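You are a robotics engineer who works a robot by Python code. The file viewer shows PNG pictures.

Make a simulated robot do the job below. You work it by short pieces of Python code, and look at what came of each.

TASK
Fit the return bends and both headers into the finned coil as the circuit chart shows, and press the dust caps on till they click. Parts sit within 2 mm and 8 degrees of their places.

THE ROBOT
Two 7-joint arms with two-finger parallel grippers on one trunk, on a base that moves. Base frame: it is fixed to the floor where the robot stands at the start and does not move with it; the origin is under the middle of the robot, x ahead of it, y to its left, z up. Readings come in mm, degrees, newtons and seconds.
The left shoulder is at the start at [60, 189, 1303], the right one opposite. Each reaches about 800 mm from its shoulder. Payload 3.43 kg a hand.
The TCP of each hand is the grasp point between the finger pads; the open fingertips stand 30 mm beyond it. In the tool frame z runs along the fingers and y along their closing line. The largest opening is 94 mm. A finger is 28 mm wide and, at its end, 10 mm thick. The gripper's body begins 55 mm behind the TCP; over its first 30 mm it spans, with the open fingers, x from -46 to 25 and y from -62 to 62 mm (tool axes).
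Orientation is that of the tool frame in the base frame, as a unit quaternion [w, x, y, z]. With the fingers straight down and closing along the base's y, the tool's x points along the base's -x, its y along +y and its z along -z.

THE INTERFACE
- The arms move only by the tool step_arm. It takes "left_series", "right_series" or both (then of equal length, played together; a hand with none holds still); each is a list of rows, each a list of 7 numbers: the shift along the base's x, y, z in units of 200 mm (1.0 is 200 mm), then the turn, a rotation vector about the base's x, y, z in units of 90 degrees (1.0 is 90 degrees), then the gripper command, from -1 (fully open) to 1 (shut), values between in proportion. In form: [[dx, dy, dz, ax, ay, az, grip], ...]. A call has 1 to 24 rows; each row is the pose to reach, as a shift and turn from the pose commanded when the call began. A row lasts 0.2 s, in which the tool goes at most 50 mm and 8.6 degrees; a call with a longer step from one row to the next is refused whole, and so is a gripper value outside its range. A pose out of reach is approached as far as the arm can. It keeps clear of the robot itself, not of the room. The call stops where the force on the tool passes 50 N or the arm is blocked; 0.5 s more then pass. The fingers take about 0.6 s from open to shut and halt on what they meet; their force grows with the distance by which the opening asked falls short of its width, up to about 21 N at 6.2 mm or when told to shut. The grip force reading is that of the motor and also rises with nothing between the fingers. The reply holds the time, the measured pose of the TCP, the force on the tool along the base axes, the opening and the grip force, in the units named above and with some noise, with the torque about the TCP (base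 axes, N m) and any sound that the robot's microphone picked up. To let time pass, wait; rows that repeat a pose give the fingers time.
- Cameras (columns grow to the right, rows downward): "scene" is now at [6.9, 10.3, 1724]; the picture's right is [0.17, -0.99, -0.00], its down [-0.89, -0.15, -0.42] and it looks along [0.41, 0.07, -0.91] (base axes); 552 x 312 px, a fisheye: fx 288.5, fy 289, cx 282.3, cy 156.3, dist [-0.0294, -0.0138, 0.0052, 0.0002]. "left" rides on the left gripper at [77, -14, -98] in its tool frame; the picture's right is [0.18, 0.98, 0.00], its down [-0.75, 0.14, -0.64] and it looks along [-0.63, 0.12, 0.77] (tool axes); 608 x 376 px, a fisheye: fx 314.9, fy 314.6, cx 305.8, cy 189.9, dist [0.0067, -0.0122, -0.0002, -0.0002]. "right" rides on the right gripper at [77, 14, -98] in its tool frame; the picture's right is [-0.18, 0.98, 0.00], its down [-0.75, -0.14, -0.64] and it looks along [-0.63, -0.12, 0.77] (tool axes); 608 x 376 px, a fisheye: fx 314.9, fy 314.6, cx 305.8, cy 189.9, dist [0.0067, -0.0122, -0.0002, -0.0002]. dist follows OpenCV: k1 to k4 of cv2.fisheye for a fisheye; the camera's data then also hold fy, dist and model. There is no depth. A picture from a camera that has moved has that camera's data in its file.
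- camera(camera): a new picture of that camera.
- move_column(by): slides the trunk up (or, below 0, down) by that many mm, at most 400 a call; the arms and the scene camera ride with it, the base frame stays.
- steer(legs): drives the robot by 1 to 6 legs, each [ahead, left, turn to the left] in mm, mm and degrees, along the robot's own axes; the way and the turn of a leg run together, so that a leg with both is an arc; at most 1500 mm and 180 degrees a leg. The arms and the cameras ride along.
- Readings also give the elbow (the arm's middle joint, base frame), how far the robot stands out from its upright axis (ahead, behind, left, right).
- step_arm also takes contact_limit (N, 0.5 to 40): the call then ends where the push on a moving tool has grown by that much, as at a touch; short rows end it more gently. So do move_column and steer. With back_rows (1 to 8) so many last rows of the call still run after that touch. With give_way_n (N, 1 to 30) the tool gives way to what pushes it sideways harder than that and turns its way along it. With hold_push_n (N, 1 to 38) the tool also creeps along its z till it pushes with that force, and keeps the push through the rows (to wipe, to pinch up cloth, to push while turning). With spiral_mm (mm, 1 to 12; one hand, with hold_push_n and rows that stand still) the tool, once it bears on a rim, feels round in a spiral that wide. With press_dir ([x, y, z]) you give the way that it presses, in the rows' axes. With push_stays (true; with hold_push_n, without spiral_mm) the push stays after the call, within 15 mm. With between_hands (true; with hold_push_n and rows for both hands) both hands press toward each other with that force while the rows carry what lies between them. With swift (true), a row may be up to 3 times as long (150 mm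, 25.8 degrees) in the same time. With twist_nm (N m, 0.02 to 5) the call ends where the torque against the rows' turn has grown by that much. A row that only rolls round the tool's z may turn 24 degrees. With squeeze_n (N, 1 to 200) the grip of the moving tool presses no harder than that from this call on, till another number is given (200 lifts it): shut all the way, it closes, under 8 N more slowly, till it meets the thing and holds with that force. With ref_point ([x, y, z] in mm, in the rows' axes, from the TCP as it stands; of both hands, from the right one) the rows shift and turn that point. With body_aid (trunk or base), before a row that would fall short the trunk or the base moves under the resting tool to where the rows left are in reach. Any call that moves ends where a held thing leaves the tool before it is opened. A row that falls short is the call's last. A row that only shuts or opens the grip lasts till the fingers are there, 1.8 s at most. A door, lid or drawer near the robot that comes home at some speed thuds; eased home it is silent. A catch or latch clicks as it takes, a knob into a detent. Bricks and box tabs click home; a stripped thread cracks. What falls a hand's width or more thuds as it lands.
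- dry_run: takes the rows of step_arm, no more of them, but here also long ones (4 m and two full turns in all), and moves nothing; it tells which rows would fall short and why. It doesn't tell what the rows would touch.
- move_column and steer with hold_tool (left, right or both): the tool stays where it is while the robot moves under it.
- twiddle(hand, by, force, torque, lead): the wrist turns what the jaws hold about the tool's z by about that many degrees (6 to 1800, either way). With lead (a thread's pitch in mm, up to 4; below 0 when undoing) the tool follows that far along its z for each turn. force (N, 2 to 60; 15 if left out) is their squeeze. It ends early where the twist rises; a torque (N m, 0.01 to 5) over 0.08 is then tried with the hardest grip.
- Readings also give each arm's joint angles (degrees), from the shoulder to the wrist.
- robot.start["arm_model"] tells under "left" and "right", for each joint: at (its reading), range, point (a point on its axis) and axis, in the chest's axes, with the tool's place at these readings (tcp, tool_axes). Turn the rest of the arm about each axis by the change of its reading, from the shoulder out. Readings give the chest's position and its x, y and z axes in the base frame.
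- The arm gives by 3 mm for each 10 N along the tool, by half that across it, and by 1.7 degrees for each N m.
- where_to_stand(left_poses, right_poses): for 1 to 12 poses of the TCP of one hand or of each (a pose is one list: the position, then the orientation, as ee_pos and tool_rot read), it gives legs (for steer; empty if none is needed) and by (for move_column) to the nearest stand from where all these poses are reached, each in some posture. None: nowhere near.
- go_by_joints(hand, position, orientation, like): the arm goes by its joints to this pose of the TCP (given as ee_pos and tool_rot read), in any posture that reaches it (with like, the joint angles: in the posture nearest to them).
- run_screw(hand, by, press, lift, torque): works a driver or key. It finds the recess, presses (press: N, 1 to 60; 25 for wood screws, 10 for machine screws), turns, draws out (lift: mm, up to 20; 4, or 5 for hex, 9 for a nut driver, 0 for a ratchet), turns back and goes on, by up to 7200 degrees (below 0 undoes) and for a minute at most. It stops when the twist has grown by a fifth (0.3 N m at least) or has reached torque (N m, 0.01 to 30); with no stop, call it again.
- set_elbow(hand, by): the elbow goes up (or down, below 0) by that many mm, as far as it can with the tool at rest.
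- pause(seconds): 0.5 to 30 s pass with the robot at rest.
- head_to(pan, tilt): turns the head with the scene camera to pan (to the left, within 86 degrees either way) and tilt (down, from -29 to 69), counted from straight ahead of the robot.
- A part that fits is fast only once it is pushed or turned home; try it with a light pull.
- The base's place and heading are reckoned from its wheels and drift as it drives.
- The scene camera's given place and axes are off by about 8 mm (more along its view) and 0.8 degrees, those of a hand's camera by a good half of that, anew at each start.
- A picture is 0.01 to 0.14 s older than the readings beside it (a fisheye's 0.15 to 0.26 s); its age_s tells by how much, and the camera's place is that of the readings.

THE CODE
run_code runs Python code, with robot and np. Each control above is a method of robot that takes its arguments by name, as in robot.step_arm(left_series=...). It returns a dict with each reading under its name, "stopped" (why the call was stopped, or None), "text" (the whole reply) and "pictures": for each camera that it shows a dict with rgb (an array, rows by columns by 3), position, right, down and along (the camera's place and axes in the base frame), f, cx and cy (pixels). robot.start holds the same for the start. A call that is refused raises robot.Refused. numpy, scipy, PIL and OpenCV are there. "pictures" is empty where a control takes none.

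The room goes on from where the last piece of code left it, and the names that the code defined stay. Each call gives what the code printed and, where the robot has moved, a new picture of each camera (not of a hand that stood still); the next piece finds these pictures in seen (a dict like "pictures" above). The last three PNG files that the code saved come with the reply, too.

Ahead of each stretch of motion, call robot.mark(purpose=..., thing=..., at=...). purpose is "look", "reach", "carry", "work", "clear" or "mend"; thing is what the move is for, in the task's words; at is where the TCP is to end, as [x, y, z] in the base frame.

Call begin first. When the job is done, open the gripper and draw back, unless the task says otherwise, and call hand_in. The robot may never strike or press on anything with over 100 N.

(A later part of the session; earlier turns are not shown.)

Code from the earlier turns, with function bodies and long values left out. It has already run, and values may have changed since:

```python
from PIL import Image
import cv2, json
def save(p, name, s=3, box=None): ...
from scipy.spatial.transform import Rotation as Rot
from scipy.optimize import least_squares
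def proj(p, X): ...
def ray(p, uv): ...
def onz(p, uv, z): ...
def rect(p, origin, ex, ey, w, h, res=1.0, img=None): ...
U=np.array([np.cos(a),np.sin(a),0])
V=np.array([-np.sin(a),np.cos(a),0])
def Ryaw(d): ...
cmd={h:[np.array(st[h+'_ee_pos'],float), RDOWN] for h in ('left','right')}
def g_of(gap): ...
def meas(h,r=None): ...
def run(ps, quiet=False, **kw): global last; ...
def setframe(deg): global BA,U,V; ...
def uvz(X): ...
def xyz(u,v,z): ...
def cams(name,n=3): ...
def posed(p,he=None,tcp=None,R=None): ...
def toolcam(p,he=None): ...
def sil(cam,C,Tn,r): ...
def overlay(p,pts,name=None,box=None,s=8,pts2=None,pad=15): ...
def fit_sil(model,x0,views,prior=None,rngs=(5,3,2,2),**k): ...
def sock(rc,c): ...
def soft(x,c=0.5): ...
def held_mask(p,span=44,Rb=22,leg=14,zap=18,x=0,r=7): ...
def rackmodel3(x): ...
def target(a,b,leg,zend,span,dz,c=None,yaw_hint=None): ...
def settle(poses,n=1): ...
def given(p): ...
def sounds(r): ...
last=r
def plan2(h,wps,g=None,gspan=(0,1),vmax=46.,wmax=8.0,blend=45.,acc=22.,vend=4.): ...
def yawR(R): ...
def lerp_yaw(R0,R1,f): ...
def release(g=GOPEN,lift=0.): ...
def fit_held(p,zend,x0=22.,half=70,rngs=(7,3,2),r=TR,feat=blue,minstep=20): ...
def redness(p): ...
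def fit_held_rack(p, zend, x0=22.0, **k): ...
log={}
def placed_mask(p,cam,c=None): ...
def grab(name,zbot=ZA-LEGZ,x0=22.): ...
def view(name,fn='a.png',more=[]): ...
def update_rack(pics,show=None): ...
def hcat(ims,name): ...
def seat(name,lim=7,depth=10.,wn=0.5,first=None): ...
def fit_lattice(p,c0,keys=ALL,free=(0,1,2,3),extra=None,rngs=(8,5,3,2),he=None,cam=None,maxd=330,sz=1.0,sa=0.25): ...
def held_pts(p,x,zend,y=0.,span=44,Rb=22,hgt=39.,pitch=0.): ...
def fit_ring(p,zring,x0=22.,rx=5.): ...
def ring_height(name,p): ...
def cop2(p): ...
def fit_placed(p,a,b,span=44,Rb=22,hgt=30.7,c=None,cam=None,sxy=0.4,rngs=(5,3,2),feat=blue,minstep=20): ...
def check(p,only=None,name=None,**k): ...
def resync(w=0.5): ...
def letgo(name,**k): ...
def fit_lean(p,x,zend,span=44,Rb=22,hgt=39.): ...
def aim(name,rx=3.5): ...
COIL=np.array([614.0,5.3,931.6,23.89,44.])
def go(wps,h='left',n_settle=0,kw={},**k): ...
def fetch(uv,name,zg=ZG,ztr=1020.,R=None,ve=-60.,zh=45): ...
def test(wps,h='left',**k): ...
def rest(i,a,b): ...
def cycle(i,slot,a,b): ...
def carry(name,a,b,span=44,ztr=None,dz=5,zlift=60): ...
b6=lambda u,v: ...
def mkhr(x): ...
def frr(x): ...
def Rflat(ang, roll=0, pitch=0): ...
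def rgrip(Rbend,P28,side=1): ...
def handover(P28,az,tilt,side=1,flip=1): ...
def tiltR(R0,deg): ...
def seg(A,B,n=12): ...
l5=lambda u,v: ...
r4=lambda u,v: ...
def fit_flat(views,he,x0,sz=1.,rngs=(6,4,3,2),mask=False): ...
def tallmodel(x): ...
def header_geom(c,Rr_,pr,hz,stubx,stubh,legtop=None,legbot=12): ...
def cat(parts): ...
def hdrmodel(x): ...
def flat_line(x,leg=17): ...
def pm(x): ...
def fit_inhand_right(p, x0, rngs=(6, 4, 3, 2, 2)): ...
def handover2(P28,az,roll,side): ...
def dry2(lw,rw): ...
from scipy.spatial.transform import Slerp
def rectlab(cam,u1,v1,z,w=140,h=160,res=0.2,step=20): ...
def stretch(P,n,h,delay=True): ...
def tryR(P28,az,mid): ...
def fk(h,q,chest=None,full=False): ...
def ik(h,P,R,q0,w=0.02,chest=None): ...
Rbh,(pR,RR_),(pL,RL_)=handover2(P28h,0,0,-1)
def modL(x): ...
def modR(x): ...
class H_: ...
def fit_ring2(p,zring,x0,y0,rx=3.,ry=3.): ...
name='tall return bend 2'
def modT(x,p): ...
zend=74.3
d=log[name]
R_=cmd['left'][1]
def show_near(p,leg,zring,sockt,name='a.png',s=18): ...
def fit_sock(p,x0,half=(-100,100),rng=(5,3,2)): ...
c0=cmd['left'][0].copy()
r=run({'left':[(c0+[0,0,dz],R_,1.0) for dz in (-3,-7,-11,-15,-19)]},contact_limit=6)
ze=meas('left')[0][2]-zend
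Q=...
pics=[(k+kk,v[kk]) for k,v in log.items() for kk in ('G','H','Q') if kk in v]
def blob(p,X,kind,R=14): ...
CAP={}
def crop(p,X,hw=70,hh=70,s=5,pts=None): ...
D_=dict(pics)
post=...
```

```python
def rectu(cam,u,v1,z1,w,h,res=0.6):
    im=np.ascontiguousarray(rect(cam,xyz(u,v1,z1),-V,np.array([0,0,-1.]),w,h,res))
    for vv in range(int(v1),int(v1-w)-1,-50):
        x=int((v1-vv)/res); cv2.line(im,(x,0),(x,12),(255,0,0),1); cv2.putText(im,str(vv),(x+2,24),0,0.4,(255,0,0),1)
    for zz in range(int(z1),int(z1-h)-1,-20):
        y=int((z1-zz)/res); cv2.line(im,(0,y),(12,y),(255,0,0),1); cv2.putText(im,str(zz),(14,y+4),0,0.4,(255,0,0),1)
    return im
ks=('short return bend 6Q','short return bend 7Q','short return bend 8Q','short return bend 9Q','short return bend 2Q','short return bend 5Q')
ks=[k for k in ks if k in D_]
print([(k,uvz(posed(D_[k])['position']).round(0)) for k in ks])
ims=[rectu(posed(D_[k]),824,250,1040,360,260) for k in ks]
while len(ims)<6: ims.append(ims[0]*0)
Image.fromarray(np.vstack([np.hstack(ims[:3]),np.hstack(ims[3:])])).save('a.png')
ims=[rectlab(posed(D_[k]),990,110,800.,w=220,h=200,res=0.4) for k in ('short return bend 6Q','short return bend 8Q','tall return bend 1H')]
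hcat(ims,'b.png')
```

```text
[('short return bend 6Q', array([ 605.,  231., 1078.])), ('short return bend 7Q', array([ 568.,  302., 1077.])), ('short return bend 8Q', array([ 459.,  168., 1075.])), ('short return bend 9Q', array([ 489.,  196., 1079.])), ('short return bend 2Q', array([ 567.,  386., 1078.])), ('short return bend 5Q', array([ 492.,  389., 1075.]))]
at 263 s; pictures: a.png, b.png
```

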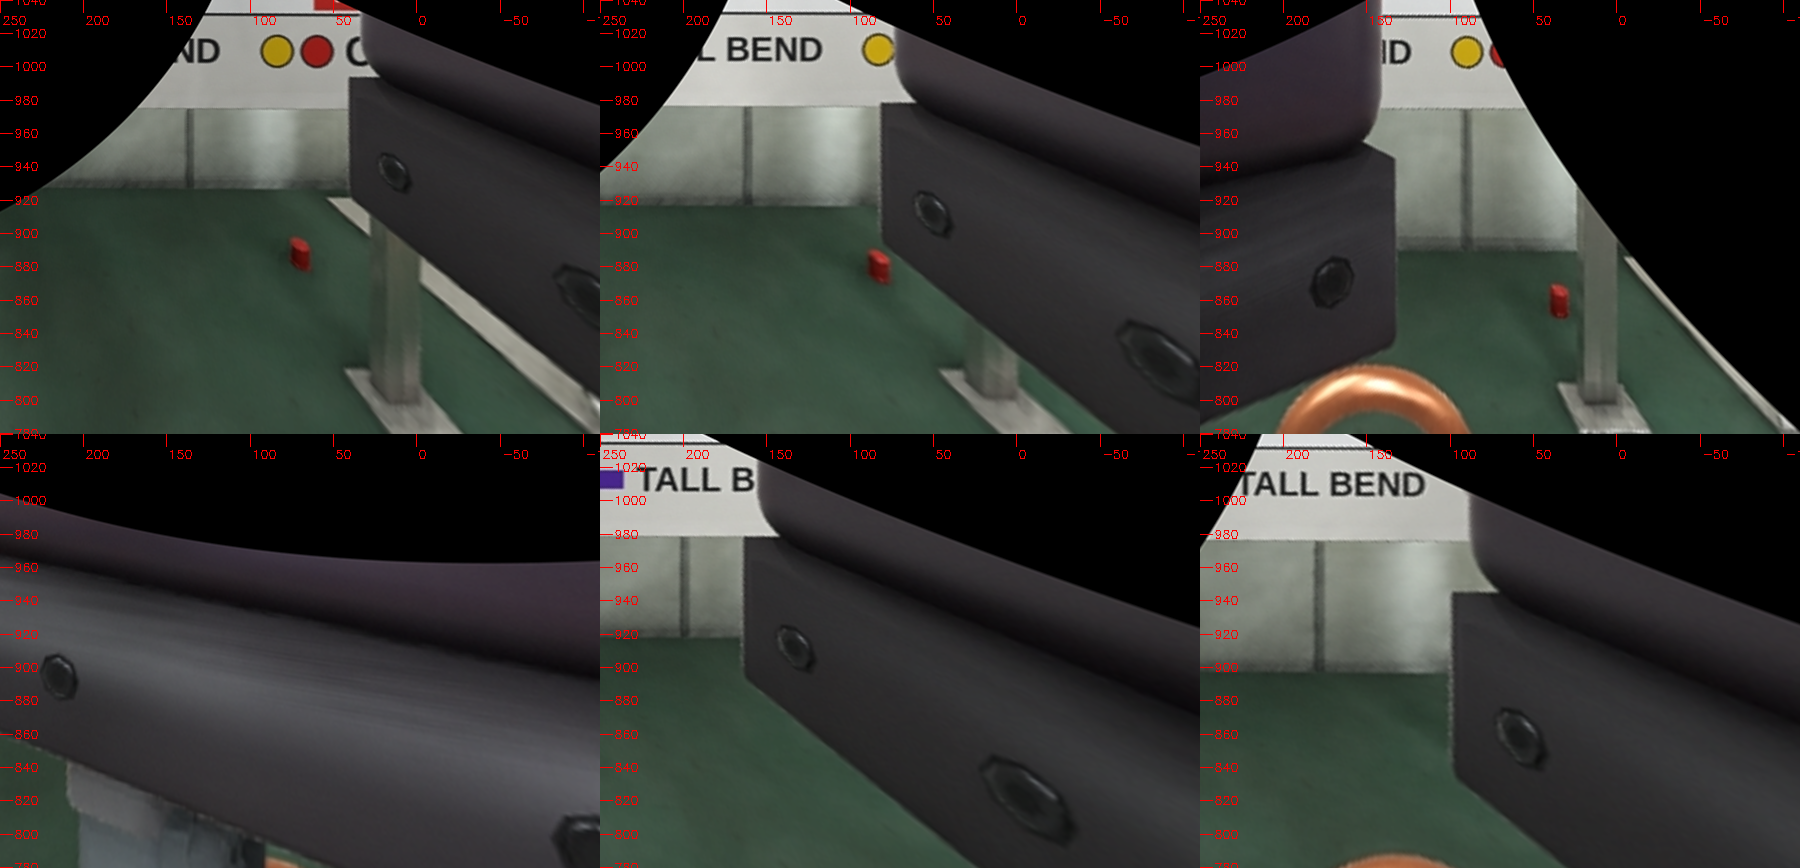

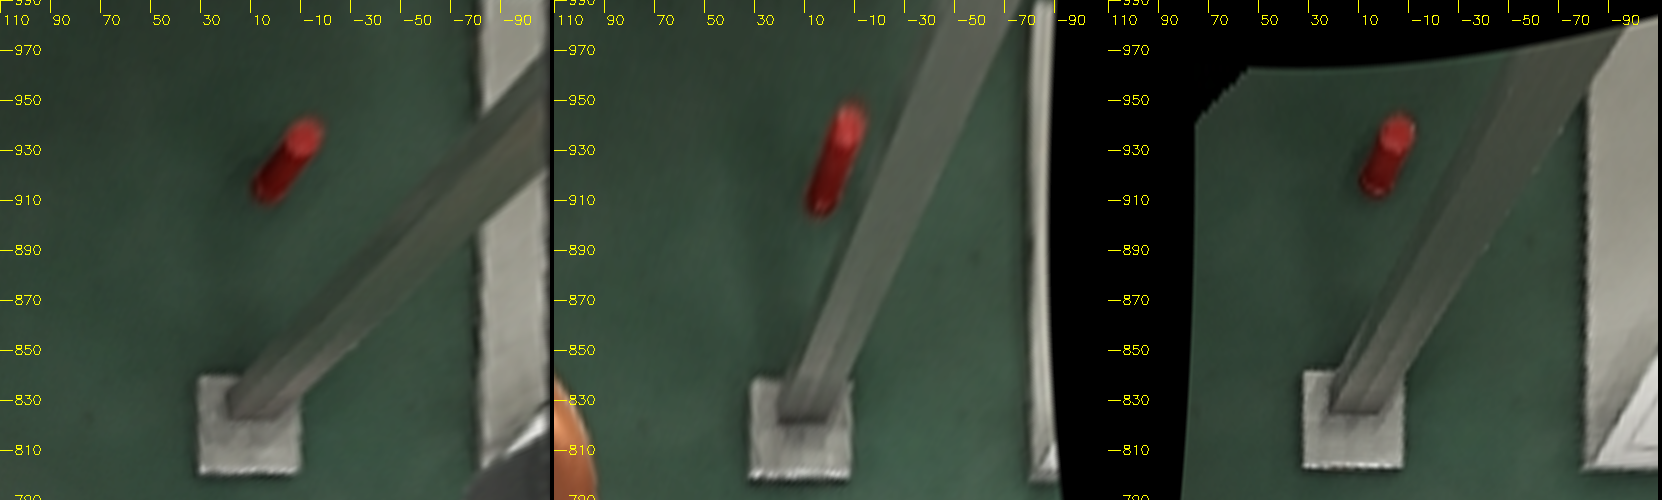

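```python
ps=cams('scene',3); print(robot.start['stands out'],last['stands out'],last['chest position'])
def drawarm(pic,h,q,s=3,radii=(60,60,60,60,45,45,40)):
    P_,R_,pts=fk(h,q,full=True); a=cv2.resize(pic['rgb'],None,fx=s,fy=s,interpolation=cv2.INTER_CUBIC)
    return a,pts
a=cv2.resize(ps['rgb'],None,fx=3.4,fy=3.4,interpolation=cv2.INTER_CUBIC); s=3.4
def circ(a,cam,X,r,s,col=(0,255,0)):
    d=X-cam['position']; d=d/np.linalg.norm(d); e1=np.cross(d,[0,0,1.]); e1/=np.linalg.norm(e1); e2=np.cross(d,e1); t=np.linspace(0,2*np.pi,60)
    for q in proj(cam,X+r*(np.cos(t)[:,None]*e1+np.sin(t)[:,None]*e2)): cv2.circle(a,(int((q[0]+.5)*s),int((q[1]+.5)*s)),1,col,-1)
for h in ('left','right'):
    P_,R_,pts=fk(h,last[h+'_joint angles'],full=True); print(h,last[h+'_joint angles'],[uvz(x).round(0) for x in pts])
    for X in pts[2:]: circ(a,ps,X,50,s); circ(a,ps,X,2,s,(255,0,0))
Image.fromarray(a).save('a.png')
# the right wrist as the left camera saw it at the hand-over
G=log['short return bend 12']['G']; camL=posed(G); b=cv2.resize(G['rgb'],None,fx=3,fy=3,interpolation=cv2.INTER_CUBIC)
P_,R_,pts=fk('right',[-22.6,95.2,13.3,89.3,-1.4,-108.0,-0.5],full=True)
for X in pts[4:]: circ(b,camL,X,40,3); circ(b,camL,X,2,3,(255,0,0))
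for X in [[x,y,z] for x in (-46,25) for y in(-62,62) for z in (-55,-85)]: circ(b,camL,P_+R_.apply(X),1,3,(0,255,255))
Image.fromarray(b).save('b.png')
```

```text
[522.0, 230.0, 311.0, 497.0] [566.0, 256.0, 404.0, 352.0] [239.8, -111.3, 1304.8]
left [35.6, 15.7, 58.9, 97.8, -1.7, 7.1, -10.2] [array([ 303.,  -49., 1205.]), array([ 303.,  -49., 1305.]), array([ 345.,  -40., 1458.]), array([ 504.,   -7., 1467.]), array([ 549.,    2., 1385.]), array([ 573.,    7., 1203.]), array([ 573.,    7., 1133.])]
right [14.2, 81.5, 15.2, 97.2, -1.5, -88.1, 0.0] [array([ 151., -395., 1205.]), array([ 151., -395., 1305.]), array([ 275., -491., 1329.]), array([ 396., -586., 1276.]), array([ 406., -594., 1184.]), array([ 371., -567., 1005.]), array([ 425., -607.,  986.])]
at 263 s; pictures: a.png, b.png
```

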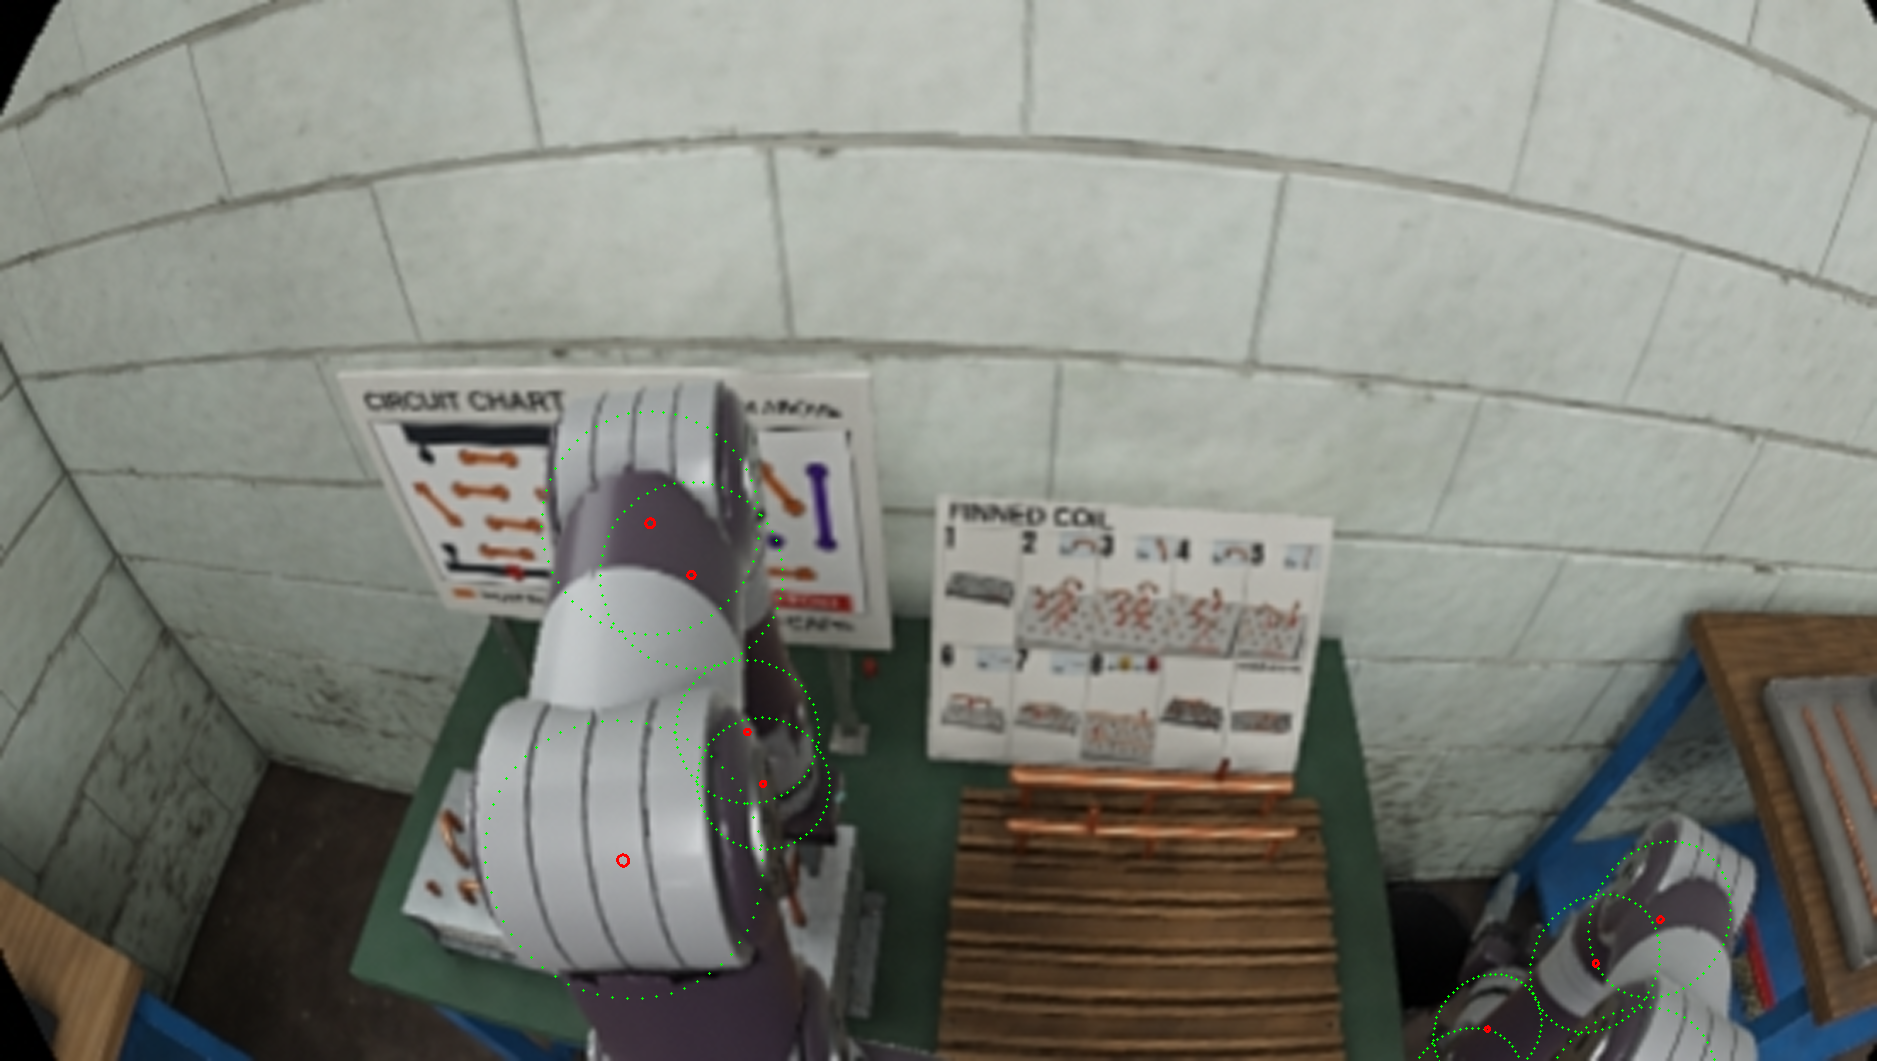

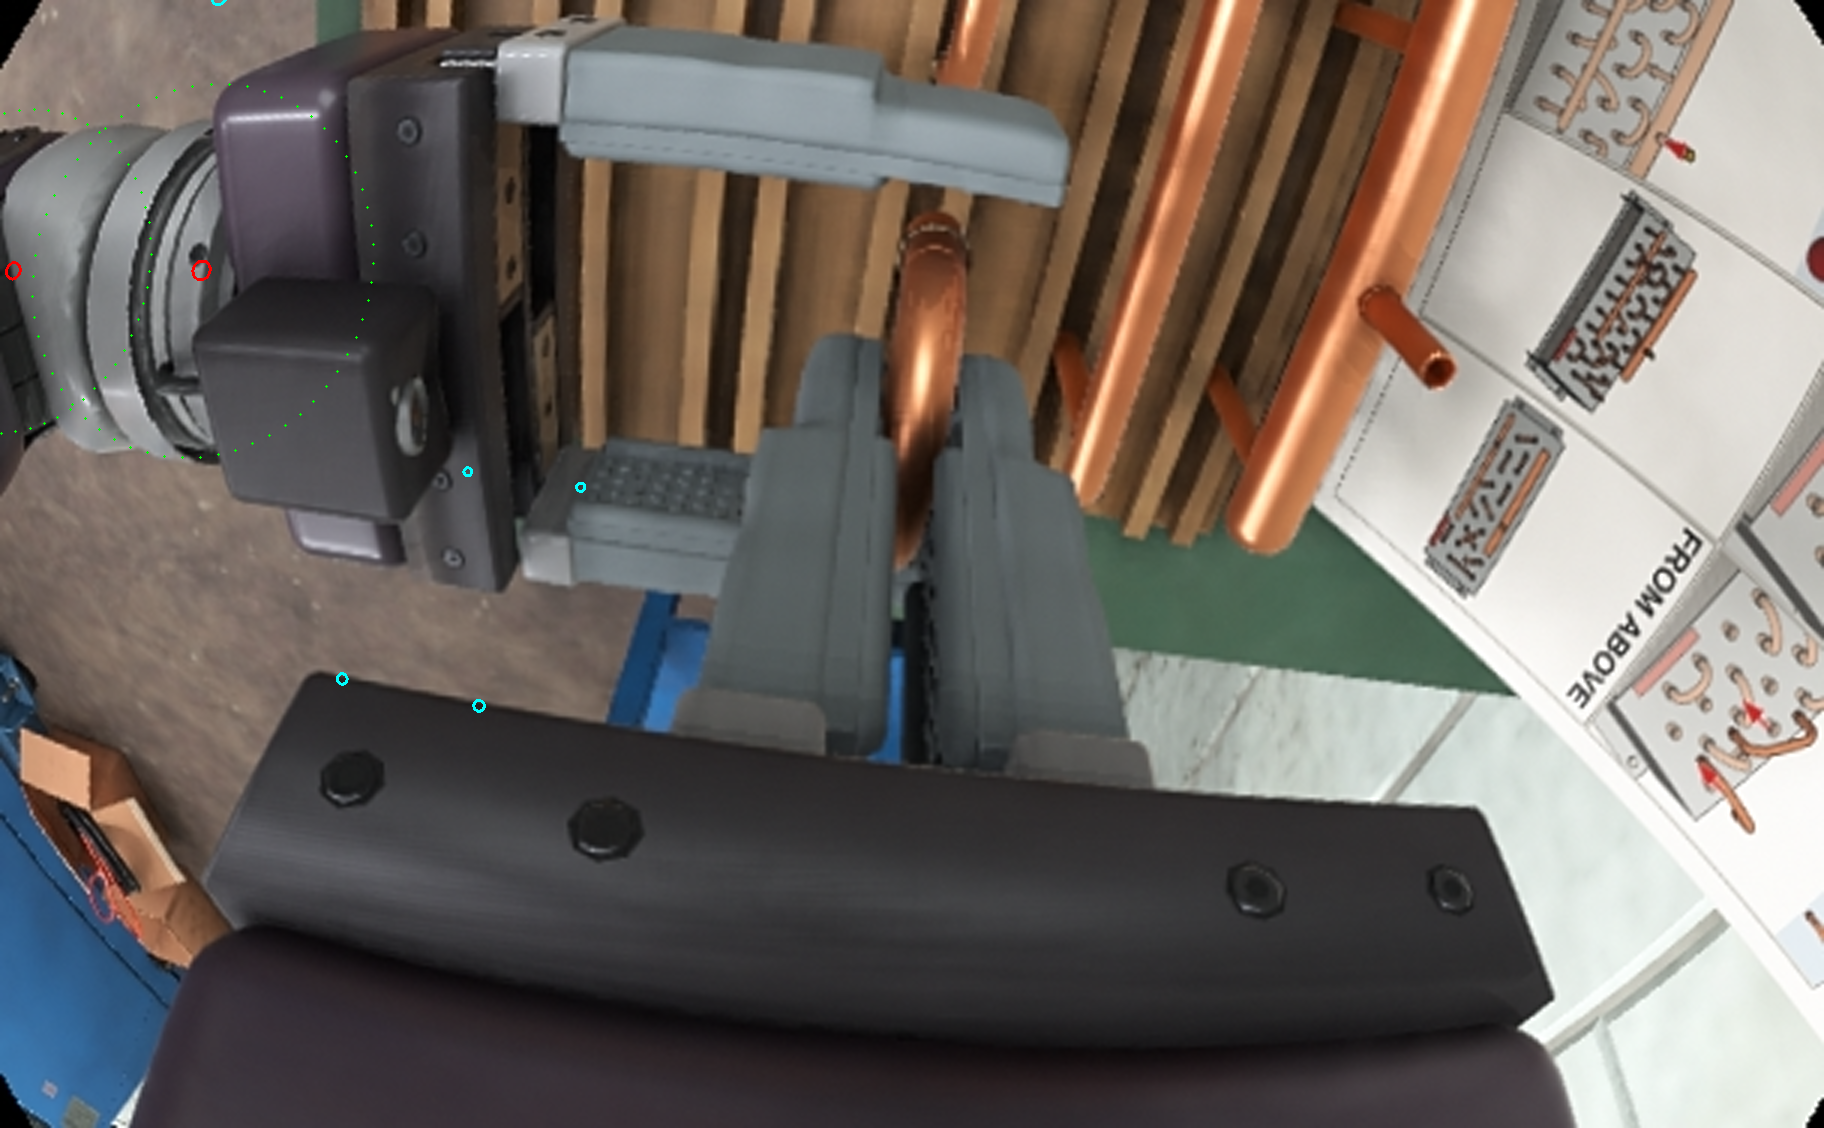

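```python
cT=toolcam(G)
def px(x,y): return np.array([x/3-0.33,y/3-0.33])
# own rail: front edge corners and rear edge corners
for nm,(a_,b_) in dict(front=((313,672),(1485,810)),rear=((203,880),(1553,997))).items():
    f=lambda x:np.concatenate([proj(cT,np.array([[x[0],-x[1],x[2]]]))[0]-px(*a_),proj(cT,np.array([[x[0],x[1],x[2]]]))[0]-px(*b_)])
    s=least_squares(f,[20,50,-65]); print(nm,s.x,s.fun)
# right hand's rail as seen by the left camera: intersect with planes x=const in the right tool frame
PRt,RRt=np.array([715.9,-120.3,946.]),RR_
def onx(pxy,x):
    o=RRt.inv().apply(camL['position']-PRt); dd=RRt.inv().apply(ray(camL,px(*pxy)).ravel()); return (o+dd*(x-o[0])/dd[0]).round(1)
for nm,q in dict(rail_rear_near=(350,80),rail_front_near=(465,78),rail_rear_far=(432,585),rail_front_far=(502,592),hous_near=(222,115),hous_far=(303,555)).items():
    print(nm,[onx(q,x) for x in (-15,-20,-25)])
for nm,q in dict(box1=(197,335),box2=(365,345),box3=(392,520),box4=(232,497)).items(): print(nm,onx(q,-46))
for nm,q in dict(tip_out=(1060,125),tip_in=(1062,175),step=(880,62),base=(570,45)).items(): print(nm,onx(q,-14))
```

```text
front [ 26.5   44.6  -58.52] [-0.01  0.02  0.   -0.03]
rear [ 24.57  46.15 -75.24] [-0.02  0.05 -0.01 -0.06]
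rail_rear_near [array([-15. ,  45.1, -80.3]), array([-20. ,  46.2, -77.1]), array([-25. ,  47.3, -74. ])]
rail_front_near [array([-15. ,  45.3, -59.8]), array([-20. ,  46.4, -57.4]), array([-25. ,  47.5, -55.1])]
rail_rear_far [array([-15. , -56.2, -75.3]), array([-20. , -51.3, -72.4]), array([-25. , -46.4, -69.4])]
rail_front_far [array([-15. , -55. , -59.3]), array([-20. , -50.1, -56.9]), array([-25. , -45.2, -54.6])]
hous_near [array([ -15. ,   40.1, -107.4]), array([ -20. ,   41.4, -103.3]), array([-25. ,  42.7, -99.1])]
hous_far [array([ -15. ,  -53.8, -107. ]), array([ -20. ,  -49. , -102.9]), array([-25. , -44.2, -98.8])]
box1 [-46.   15.4 -92.4]
box2 [-46.   15.8 -61.7]
box3 [-46.  -13.7 -62.1]
box4 [-46.  -14.  -93.5]
tip_out [-14.   48.6  26.9]
tip_in [-14.   41.3  28.9]
step [-14.   52.7   0.6]
base [-14.   50.7 -43.6]
at 263 s; pictures: none, as the robot has not moved
```

```python
def sd_box(Q,lo,hi):
    d_=np.maximum(np.array(lo)-Q,Q-np.array(hi)); return np.linalg.norm(np.maximum(d_,0),axis=1)+np.minimum(d_.max(1),0)
def sd_cap(Q,a,b,r):
    a=np.array(a,float);b=np.array(b,float); t=np.clip((Q-a)@(b-a)/((b-a)@(b-a)),0,1); return np.linalg.norm(Q-a-t[:,None]*(b-a),axis=1)-r
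OBS=dict(bench=lambda Q:Q[:,2]-798+1e3*(Q[:,0]<400),chart=lambda Q:sd_box(Q,(818,-58,974),(836,478,1335)),post=lambda Q:sd_box(Q,(823,1,790),(836,21.5,1300)),foot=lambda Q:sd_box(Q,(801,-9,790),(842,32,803)),
  post2=lambda Q:sd_box(Q,(823,428,790),(836,450,1300)),card=lambda Q:sd_box(Q,(810,-520,790),(985,-79,1100)),coil=lambda Q:sd_box(Q,(455,-25,790),(642,408,968)),
  tall=lambda Q:np.minimum(sd_cap(Q,(538,5,984),(614,5,984),5),sd_cap(Q,(538,49,984),(576,115,984),5)),
  thick=lambda Q:sd_cap(Q,(614,77,997),(614,373,997),11.5),stubY=lambda Q:sd_cap(Q,(614,159,997),(614,159,1036),7),
  thin=lambda Q:sd_cap(Q,(499.7,99,991),(499.7,395,991),6.5),stubR=lambda Q:sd_cap(Q,(499.7,313,991),(499.7,313,1032),7),wall=lambda Q:1030-Q[:,0])
def boxpts(lo,hi,n=(3,5,3)):
    return np.array(np.meshgrid(*[np.linspace(a,b,k) for a,b,k in zip(lo,hi,n)])).reshape(3,-1).T
def handpts(gap):
    g=gap/2; P=[boxpts((-25,-46.5,-73),(25.5,46.5,-55),(5,9,4)),boxpts((-23,-44,-102),(23,44,-73),(4,7,5)),boxpts((-46,-16,-94),(-20,16,-61),(3,3,3)),boxpts((25,-38,-128),(100,12,-88),(6,4,4))]
    for s_ in (-1,1):
        P+= [boxpts((-14,s_*g,0),(14,s_*(g+10),30),(3,2,4)),boxpts((-14,s_*g,-55),(14,s_*(g+16),0),(3,2,6))]
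    return np.vstack(P)
def toUVZ(X): return np.stack([X@U,X@V,X[:,2]],1)+ (uvz(np.zeros(3)))*[1,1,0]
def clear(h,q,chest=None,gap=30,skip=(),off=np.zeros(3)):
    P_,R_,pts=fk(h,q,chest,full=True); pts=pts+off; P_=P_+off; S=[];Rr=[];N=[]
    def cap_(a,b,r,n,nm): S.extend(np.linspace(a,b,n)); Rr.extend([r]*n); N.extend([nm]*n)
    ax=np.cross(pts[2]-pts[1],pts[5]-pts[3]); ax/=np.linalg.norm(ax)
    cap_(pts[1],pts[2],58,6,'upper1'); cap_(pts[2],pts[3],48,7,'upper2'); cap_(pts[3]-ax*18,pts[3]+ax*18,53,3,'elbow'); cap_(pts[3],pts[4],45,5,'fore1'); cap_(pts[4],pts[5],41,12,'fore2'); cap_(pts[5],pts[5],46,1,'wrist')
    cap_(pts[5],P_+R_.apply([0,0,-140]),39,5,'hand0')
    Hp=P_+R_.apply(handpts(gap)); S.extend(Hp); Rr.extend([0]*len(Hp)); N.extend(['hand']*len(Hp))
    Q=toUVZ(np.array(S)); Rr=np.array(Rr); out={}
    for k,f in OBS.items():
        if k in skip: continue
        d_=f(Q)-Rr; i=np.argmin(d_); out[k]=(round(float(d_[i]),1),N[i])
    return dict(sorted(out.items(),key=lambda kv:kv[1][0]))
print(toUVZ(np.array([xyz(1,2,3.)])))
def cappose(C,al,th,zt=20.,gnd=3.,e=0.):
    R_=tiltR(Ryaw(BA-al),-th)  # pointing away from the robot, turned right by al
    zc=798+gnd+14*np.sin(np.radians(th))+30*np.cos(np.radians(th)); zax=R_.apply([0,0,1]); hz=zax*[1,1,0]/np.linalg.norm(zax[:2])
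    T_=xyz(C[0],C[1],zc)-hz*zt+R_.apply([0,e,0]); return T_,R_
C_=np.array(last['chest position'])
for dz in (-140,-180,-225,-280):
  for al,th in ((50,62),(54,62),(54,66)):
    T_,R_=cappose((918,1.5),al,th,zt=8.)
    q,e=ik('left',T_,R_,np.array([45,85,5,45,60,-60,-60.]),chest=C_+[0,0,dz])
    print(dz,al,th,q.round(0),round(e,1),list(clear('left',q,C_+[0,0,dz],skip=('bench',)).items())[:5])
```

```text
[[1. 2. 3.]]
-140 50 62 [  45.  102.   -7.   39. -100.  -58.   54.] 0.1 [('post', (3.4, 'hand')), ('chart', (8.8, 'wrist')), ('thick', (17.2, 'fore1')), ('foot', (27.7, 'hand')), ('stubY', (31.2, 'fore1'))]
-140 54 62 [  46.  112.  -11.   23. -108.  -64.   64.] 0.5 [('thick', (-17.9, 'fore1')), ('tall', (4.0, 'elbow')), ('chart', (5.5, 'wrist')), ('post', (7.9, 'hand')), ('coil', (16.4, 'fore1'))]
-140 54 66 [  46.  115.  -12.   20. -104.  -66.   63.] 3.3 [('thick', (-33.4, 'fore1')), ('tall', (-12.7, 'elbow')), ('coil', (0.6, 'fore1')), ('post', (5.1, 'hand')), ('thin', (18.4, 'elbow'))]
-180 50 62 [ 45.  91.  -5.  50. -98. -58.  50.] 0.1 [('post', (3.4, 'hand')), ('chart', (8.8, 'wrist')), ('thick', (26.9, 'fore1')), ('foot', (27.7, 'hand')), ('stubY', (34.7, 'fore1'))]
-180 54 62 [  46.   96.   -7.   42. -104.  -62.   56.] 0.1 [('chart', (3.6, 'fore2')), ('post', (8.2, 'hand')), ('thick', (11.9, 'fore1')), ('stubY', (26.4, 'elbow')), ('foot', (27.7, 'hand'))]
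-180 54 66 [  46.   99.   -7.   39. -101.  -65.   54.] 0.1 [('thick', (-4.4, 'fore1')), ('post', (8.0, 'hand')), ('chart', (16.4, 'fore2')), ('stubY', (19.4, 'elbow')), ('tall', (21.4, 'elbow'))]
-225 50 62 [ 45.  82.  -4.  58. -98. -58.  50.] 0.1 [('post', (3.4, 'hand')), ('chart', (8.8, 'wrist')), ('thick', (27.5, 'fore1')), ('foot', (27.7, 'hand')), ('stubY', (34.9, 'fore1'))]
-225 54 62 [  46.   86.   -5.   51. -103.  -62.   54.] 0.1 [('chart', (2.9, 'fore2')), ('post', (8.2, 'hand')), ('thick', (16.5, 'fore1')), ('stubY', (26.9, 'elbow')), ('foot', (27.7, 'hand'))]
-225 54 66 [  46.   88.   -5.   50. -100.  -64.   52.] 0.1 [('thick', (3.9, 'fore1')), ('post', (8.0, 'hand')), ('chart', (15.1, 'fore2')), ('stubY', (18.8, 'elbow')), ('foot', (22.0, 'hand'))]
-280 50 62 [ 45.  74.  -3.  64. -99. -58.  53.] 0.1 [('post', (3.4, 'hand')), ('chart', (8.8, 'wrist')), ('thick', (20.4, 'fore1')), ('foot', (27.7, 'hand')), ('stubY', (32.2, 'fore1'))]
-280 54 62 [  46.   77.   -4.   58. -104.  -62.   56.] 0.1 [('chart', (3.7, 'fore2')), ('post', (8.2, 'hand')), ('thick', (10.8, 'fore1')), ('stubY', (26.2, 'elbow')), ('foot', (27.7, 'hand'))]
-280 54 66 [  46.   78.   -4.   57. -100.  -65.   53.] 0.1 [('thick', (0.4, 'fore1')), ('post', (8.0, 'hand')), ('chart', (15.6, 'fore2')), ('stubY', (18.9, 'elbow')), ('foot', (22.0, 'hand'))]
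at 263 s; pictures: none, as the robot has not moved
```

```python
def best(chest,skip=(),als=(42,46,50,54),ths=(60,63,66),es=(0,4,8,12)):
    out=[]
    for al in als:
        for th in ths:
            for e_ in es:
                T_,R_=cappose((918,1.5),al,th,zt=16.,e=e_)
                q,e=ik('left',T_,R_,np.array([45,80,-3,60,-98,-58,50.]),chest=chest)
                if e>0.5: continue
                c=clear('left',q,chest,gap=34+e_,skip=('bench','foot')+skip)
                sc=min((v[0]*(2.0 if v[1]=='hand' else 1)) for v in c.values())
                out.append((round(sc,1),al,th,e_,q.round(0),list(c.items())[:4]))
    out.sort(key=lambda o:-o[0]); return out
for nm,ch,skip in (('here,headers in',C_+[0,0,-200],()),('here,no headers',C_+[0,0,-200],('thick','thin','stubY','stubR')),('left 170',C_+V*170+[0,0,-170],())):
    o=best(ch,skip); print(nm)
    for e_ in (0,4,8,12): print('   ',[x for x in o if x[3]==e_][0])
```

```text
here,headers in
    (9.0, 54, 63, 0, array([  47.,   91.,   -6.,   48., -103.,  -63.,   53.]), [('post', (8.1, 'hand')), ('chart', (9.0, 'fore2')), ('thick', (13.5, 'fore1')), ('stubY', (22.7, 'fore1'))])
    (13.3, 50, 66, 4, array([ 47.,  90.,  -4.,  51., -96., -61.,  48.]), [('post', (7.5, 'hand')), ('thick', (13.3, 'fore1')), ('stubY', (20.6, 'fore1')), ('chart', (22.1, 'fore2'))])
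    (13.2, 46, 63, 8, array([ 46.,  85.,  -2.,  57., -93., -56.,  47.]), [('post', (6.6, 'hand')), ('chart', (16.8, 'wrist')), ('thick', (28.8, 'fore1')), ('stubY', (31.2, 'fore1'))])
    (17.3, 46, 66, 12, array([ 47.,  88.,  -3.,  54., -91., -59.,  46.]), [('post', (10.6, 'hand')), ('thick', (17.3, 'fore1')), ('stubY', (22.8, 'fore1')), ('chart', (24.9, 'fore2'))])
here,no headers
    (16.6, 54, 66, 0, array([  47.,   93.,   -6.,   46., -100.,  -65.,   52.]), [('post', (8.3, 'hand')), ('chart', (18.2, 'fore2')), ('tall', (29.6, 'elbow')), ('coil', (30.0, 'fore1'))])
    (16.8, 54, 66, 4, array([  47.,   95.,   -7.,   43., -101.,  -65.,   54.]), [('post', (12.2, 'hand')), ('chart', (16.8, 'fore2')), ('tall', (23.1, 'elbow')), ('coil', (26.4, 'fore1'))])
    (20.5, 50, 66, 8, array([ 47.,  91.,  -5.,  49., -96., -62.,  50.]), [('post', (11.5, 'hand')), ('chart', (20.5, 'fore2')), ('coil', (32.1, 'fore2')), ('tall', (38.6, 'elbow'))])
    (21.2, 46, 66, 12, array([ 47.,  88.,  -3.,  54., -91., -59.,  46.]), [('post', (10.6, 'hand')), ('chart', (24.9, 'fore2')), ('coil', (34.3, 'fore2')), ('tall', (50.9, 'elbow'))])
left 170
    (11.5, 54, 66, 0, array([ 29.,  86.,   2.,  58., -78., -53.,  36.]), [('post', (8.3, 'hand')), ('chart', (11.5, 'fore2')), ('stubY', (17.4, 'fore1')), ('thick', (44.7, 'fore1'))])
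    (15.0, 50, 66, 4, array([ 28.,  84.,   4.,  61., -72., -51.,  33.]), [('post', (7.5, 'hand')), ('chart', (16.7, 'fore2')), ('stubY', (21.4, 'fore1')), ('thick', (47.4, 'fore1'))])
    (14.8, 50, 66, 8, array([ 29.,  85.,   3.,  60., -73., -51.,  34.]), [('post', (11.5, 'hand')), ('chart', (14.8, 'fore2')), ('stubY', (19.8, 'fore1')), ('thick', (46.4, 'fore1'))])
    (19.9, 46, 66, 12, array([ 28.,  83.,   5.,  62., -67., -50.,  30.]), [('post', (10.6, 'hand')), ('chart', (19.9, 'fore2')), ('stubY', (23.7, 'fore1')), ('thick', (48.8, 'fore1'))])
at 263 s; pictures: none, as the robot has not moved
```

```python
name='thick header'
RT=Ryaw(-66)*Rot.from_euler('x',-15,degrees=True); zax=RT.apply([0,0,1]); print(zax@U,zax[2])
pc=xyz(734,-322,881.8); tg=pc-zax*15
p0=uvz(cmd['left'][0]); R0=cmd['left'][1]
robot.mark(purpose='reach',thing=name,at=tg.tolist())
wps=[(xyz(p0[0],p0[1],1042),None,30),(xyz(625,-100,1035),Slerp([0,1],Rot.concatenate([R0,RT]))(0.5)),(tg-zax*62,RT),(tg-zax*22,None,16)]
r=go(wps,g=g_of(37),gspan=(0.3,0.8),blend=30,n_settle=1,vend=3)
p=cams('left',3); print(uvz(p['tcp']))
Rh0=Rot.from_euler('z',BA+90,degrees=True)
def hmod(x,views,pr=11.1,hz=73.5,stubx=-66,stubh=42,z0=808.3):
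    Rr_=Rot.from_euler('z',x[3],degrees=True)*Rh0*Rot.from_euler('x',x[2],degrees=True); out=[]
    for i,q in enumerate(views):
        for C,Tn,r_ in header_geom(xyz(x[0],x[1],z0),Rr_,pr,hz,stubx,stubh,legbot=14): out.append((i,posed(q),C,Tn,r_))
    return out
so=fit_sil(lambda x:hmod(x,[p]),np.array([734,-322,0,0.]),[p],prior=lambda x:np.array([(x[0]-734)/3,(x[1]+322)/3,x[2]/4,x[3]/0.5]),rngs=(6,4,3,2)); print(so.x,so.rms,so.n,so.sd)
overlay(p,np.vstack([sil(*m[1:])[0] for m in so.model]),'a.png',box=(200,0,440,260),s=5,pts2=np.vstack([e[0][e[1]] for e in so.E]));
```

```text
0.25881904510252074 -0.9659258262890682
left t 267.0 pos [794.8  -0.1 918.3] ypr [-65.27 -13.7    5.86] F [-0.6, 0.6, -0.9] T [-0.01, -0.02, 0.01] gap 37.5 gf 0.0 stop None
   rows 18 cmd-meas [-2.04  0.59 -0.76]
[ 726.05 -323.37  918.3 ]
[ 736.67 -324.61   -0.9    -0.21] 0.4522530758432791 52 [0.39 0.42 0.31 0.07]
at 267 s; pictures: scene, left, a.png
```

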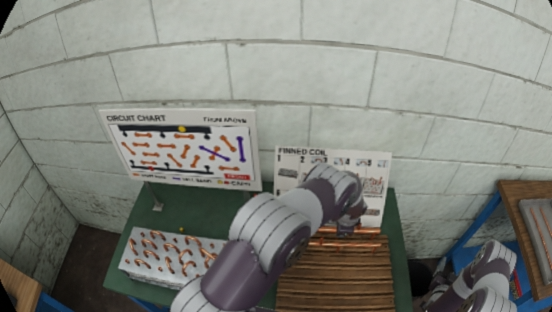

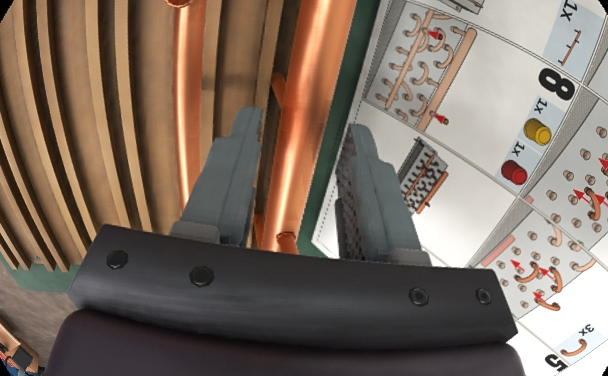

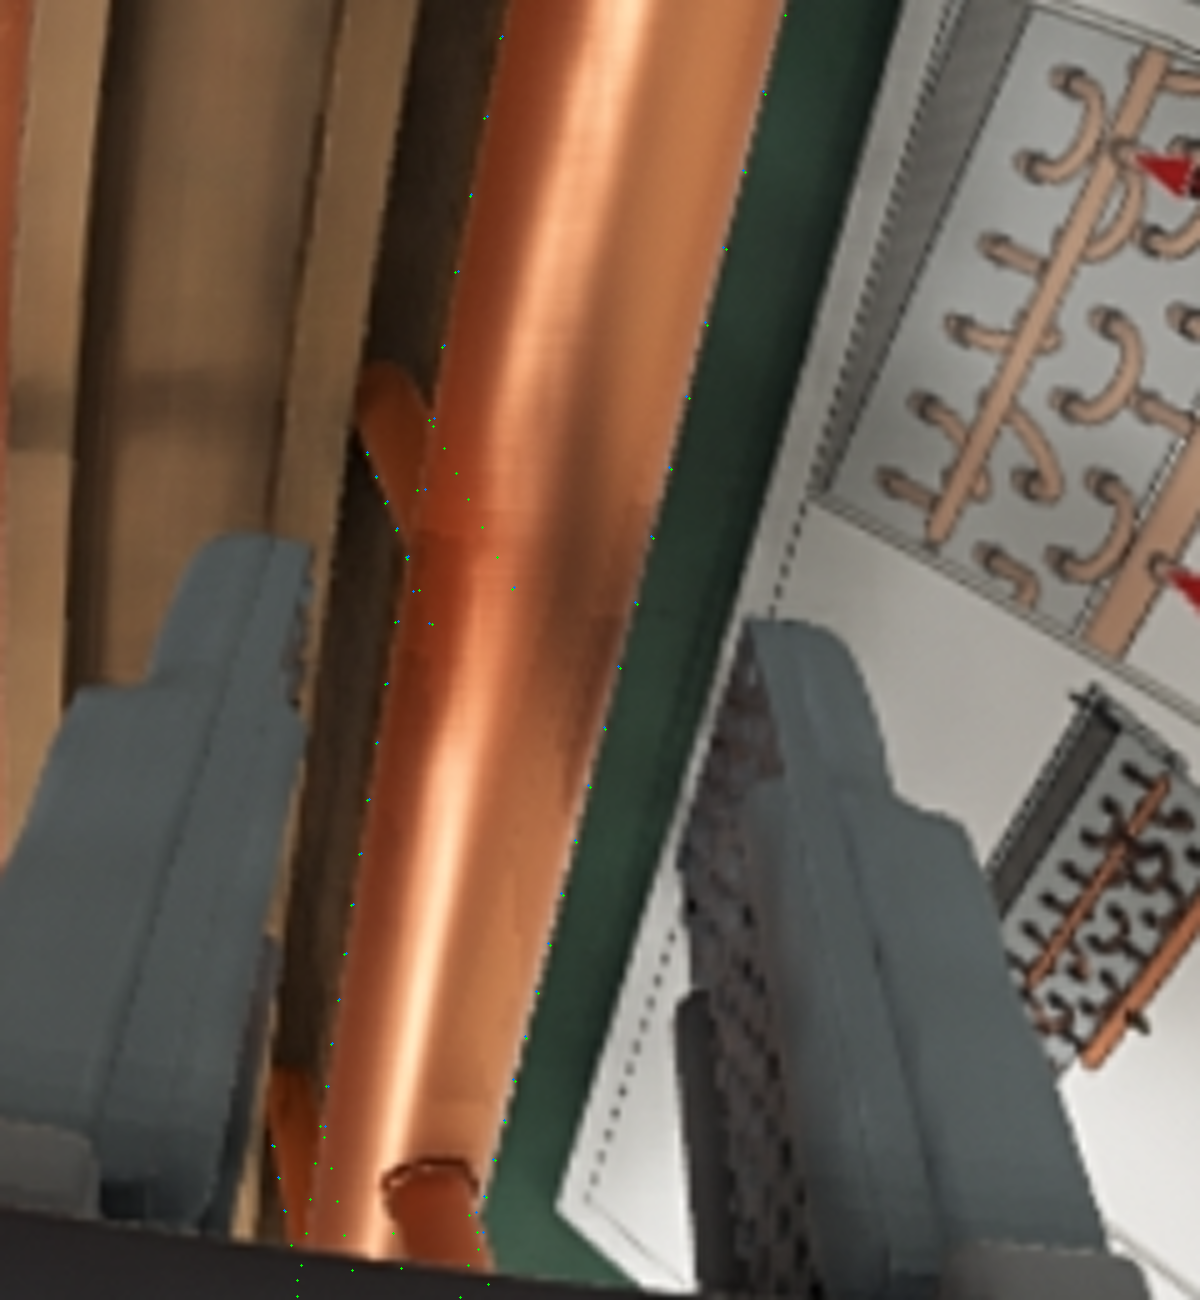

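```python
Rr_=Rot.from_euler('z',so.x[3],degrees=True)*Rh0*Rot.from_euler('x',so.x[2],degrees=True)
legend=xyz(so.x[0],so.x[1],808.3); pcm=legend+Rr_.apply([0,0,73.5]); print(uvz(pcm),p['R'].inv().apply(pcm-p['tcp']))
want=0.5*(pcm+legend+[0,0,73.5]); sh=want-zax*15.5-p['tcp']; print(sh,uvz(p['tcp']+sh))
c0=cmd['left'][0].copy()
robot.mark(purpose='reach',thing=name,at=(p['tcp']+sh).tolist())
r=run({'left':[(c0+sh*f_,RT,g_of(g_)) for f_,g_ in ((0.35,37),(0.75,37),(1,37))]+[(c0+sh,RT,1.0)]},squeeze_n=19)
print(r['left_finger_gap'])
G=cams('left',3); print(uvz(G['tcp']))
so=fit_sil(lambda x:hmod(x,[G]),so.x,[G],prior=lambda x:np.array([(x[0]-735)/3,(x[1]+323)/3,x[2]/4,x[3]/0.5]),rngs=(6,4,3,2)); print(so.x,so.rms,so.n,so.sd)
overlay(G,np.vstack([sil(*m[1:])[0] for m in so.model]),'a.png',box=(200,0,440,260),s=5,pts2=np.vstack([e[0][e[1]] for e in so.E]));
```

```text
[ 735.51 -324.6   881.79] [-1.02 -0.23 37.72]
[  6.02   1.32 -21.53] [ 732.08 -324.61  896.77]
left t 268.5 pos [799.6  -0.6 896.9] ypr [-65.18 -13.55   5.84] F [-0.8, 0.0, 0.0] T [0.03, 0.02, 0.02] gap 21.3 gf 21.3 stop None
21.3
[ 730.23 -325.77  896.9 ]
[ 738.75 -331.85   -3.57   -0.14] 0.49928544918452383 32 [0.59 0.73 0.44 0.09]
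at 269 s; pictures: scene, left, a.png
```

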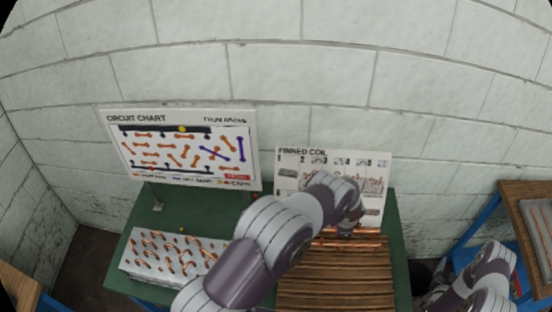

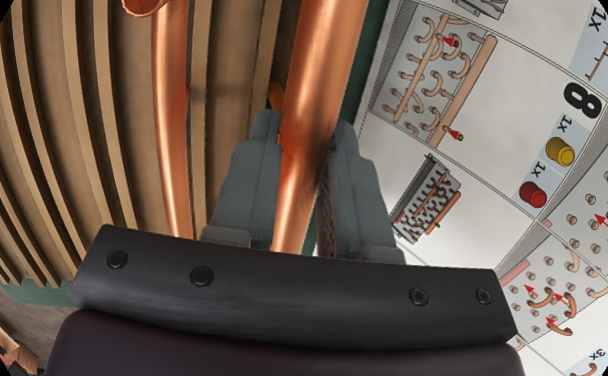

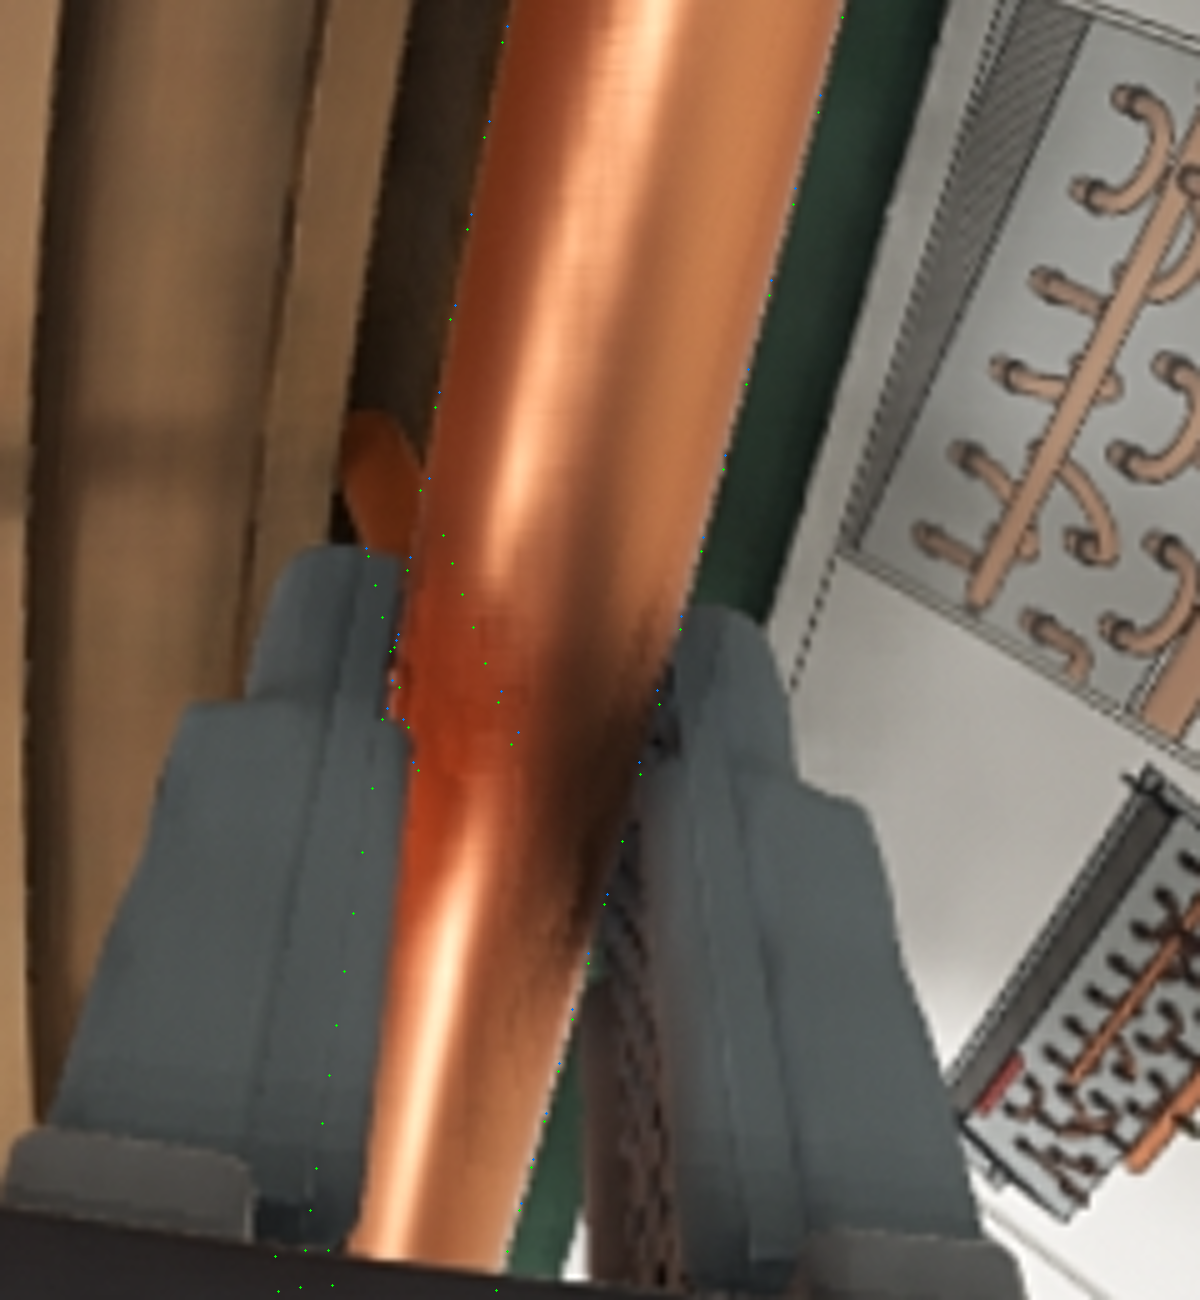

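```python
LEG=RT.inv().apply(U*(15.5*np.sin(np.radians(15))+0.8)+V*0.5+np.array([0,0,-88.3])); print(LEG)
log[name]=dict(G=G,LEG=LEG); d=log[name]
mid=sock((0,3),COIL); tp=mid+[0,0,7]-RT.apply(LEG); t=uvz(tp); p0=uvz(cmd['left'][0]); print(t)
robot.mark(purpose='carry',thing=name,at=(tp-[0,0,16]).tolist())
wps=[(xyz(p0[0],p0[1],p0[2]+18),None,5.5),(xyz(p0[0]-2,p0[1]+8,1020),None,26),(xyz(690,-130,1088),None,30),(xyz(t[0]+6,t[1],1092),None,34),(tp,None,14)]
r=go(wps,blend=36,n_settle=2,vend=2.5,acc=10)
print(r['left_finger_gap'],r['left_mean force'],[l for l in r['text'].split('\n') if 'heard' in l])
p=cams('left',3); save(p,'a.png',s=3)
```

```text
[  0.5  -18.21  86.54]
[ 609.61  224.8  1026.9 ]
left t 276.4 pos [ 467.5  452.9 1027.4] ypr [-65.27 -13.8    5.79] F [-0.5, -0.6, -2.1] T [0.01, 0.01, 0.02] gap 21.3 gf 20.7 stop None
   rows 33 cmd-meas [-2.03  0.42 -0.5 ]
21.3 [-0.12, -0.12, -1.74] []
at 276 s; pictures: scene, left, a.png
```

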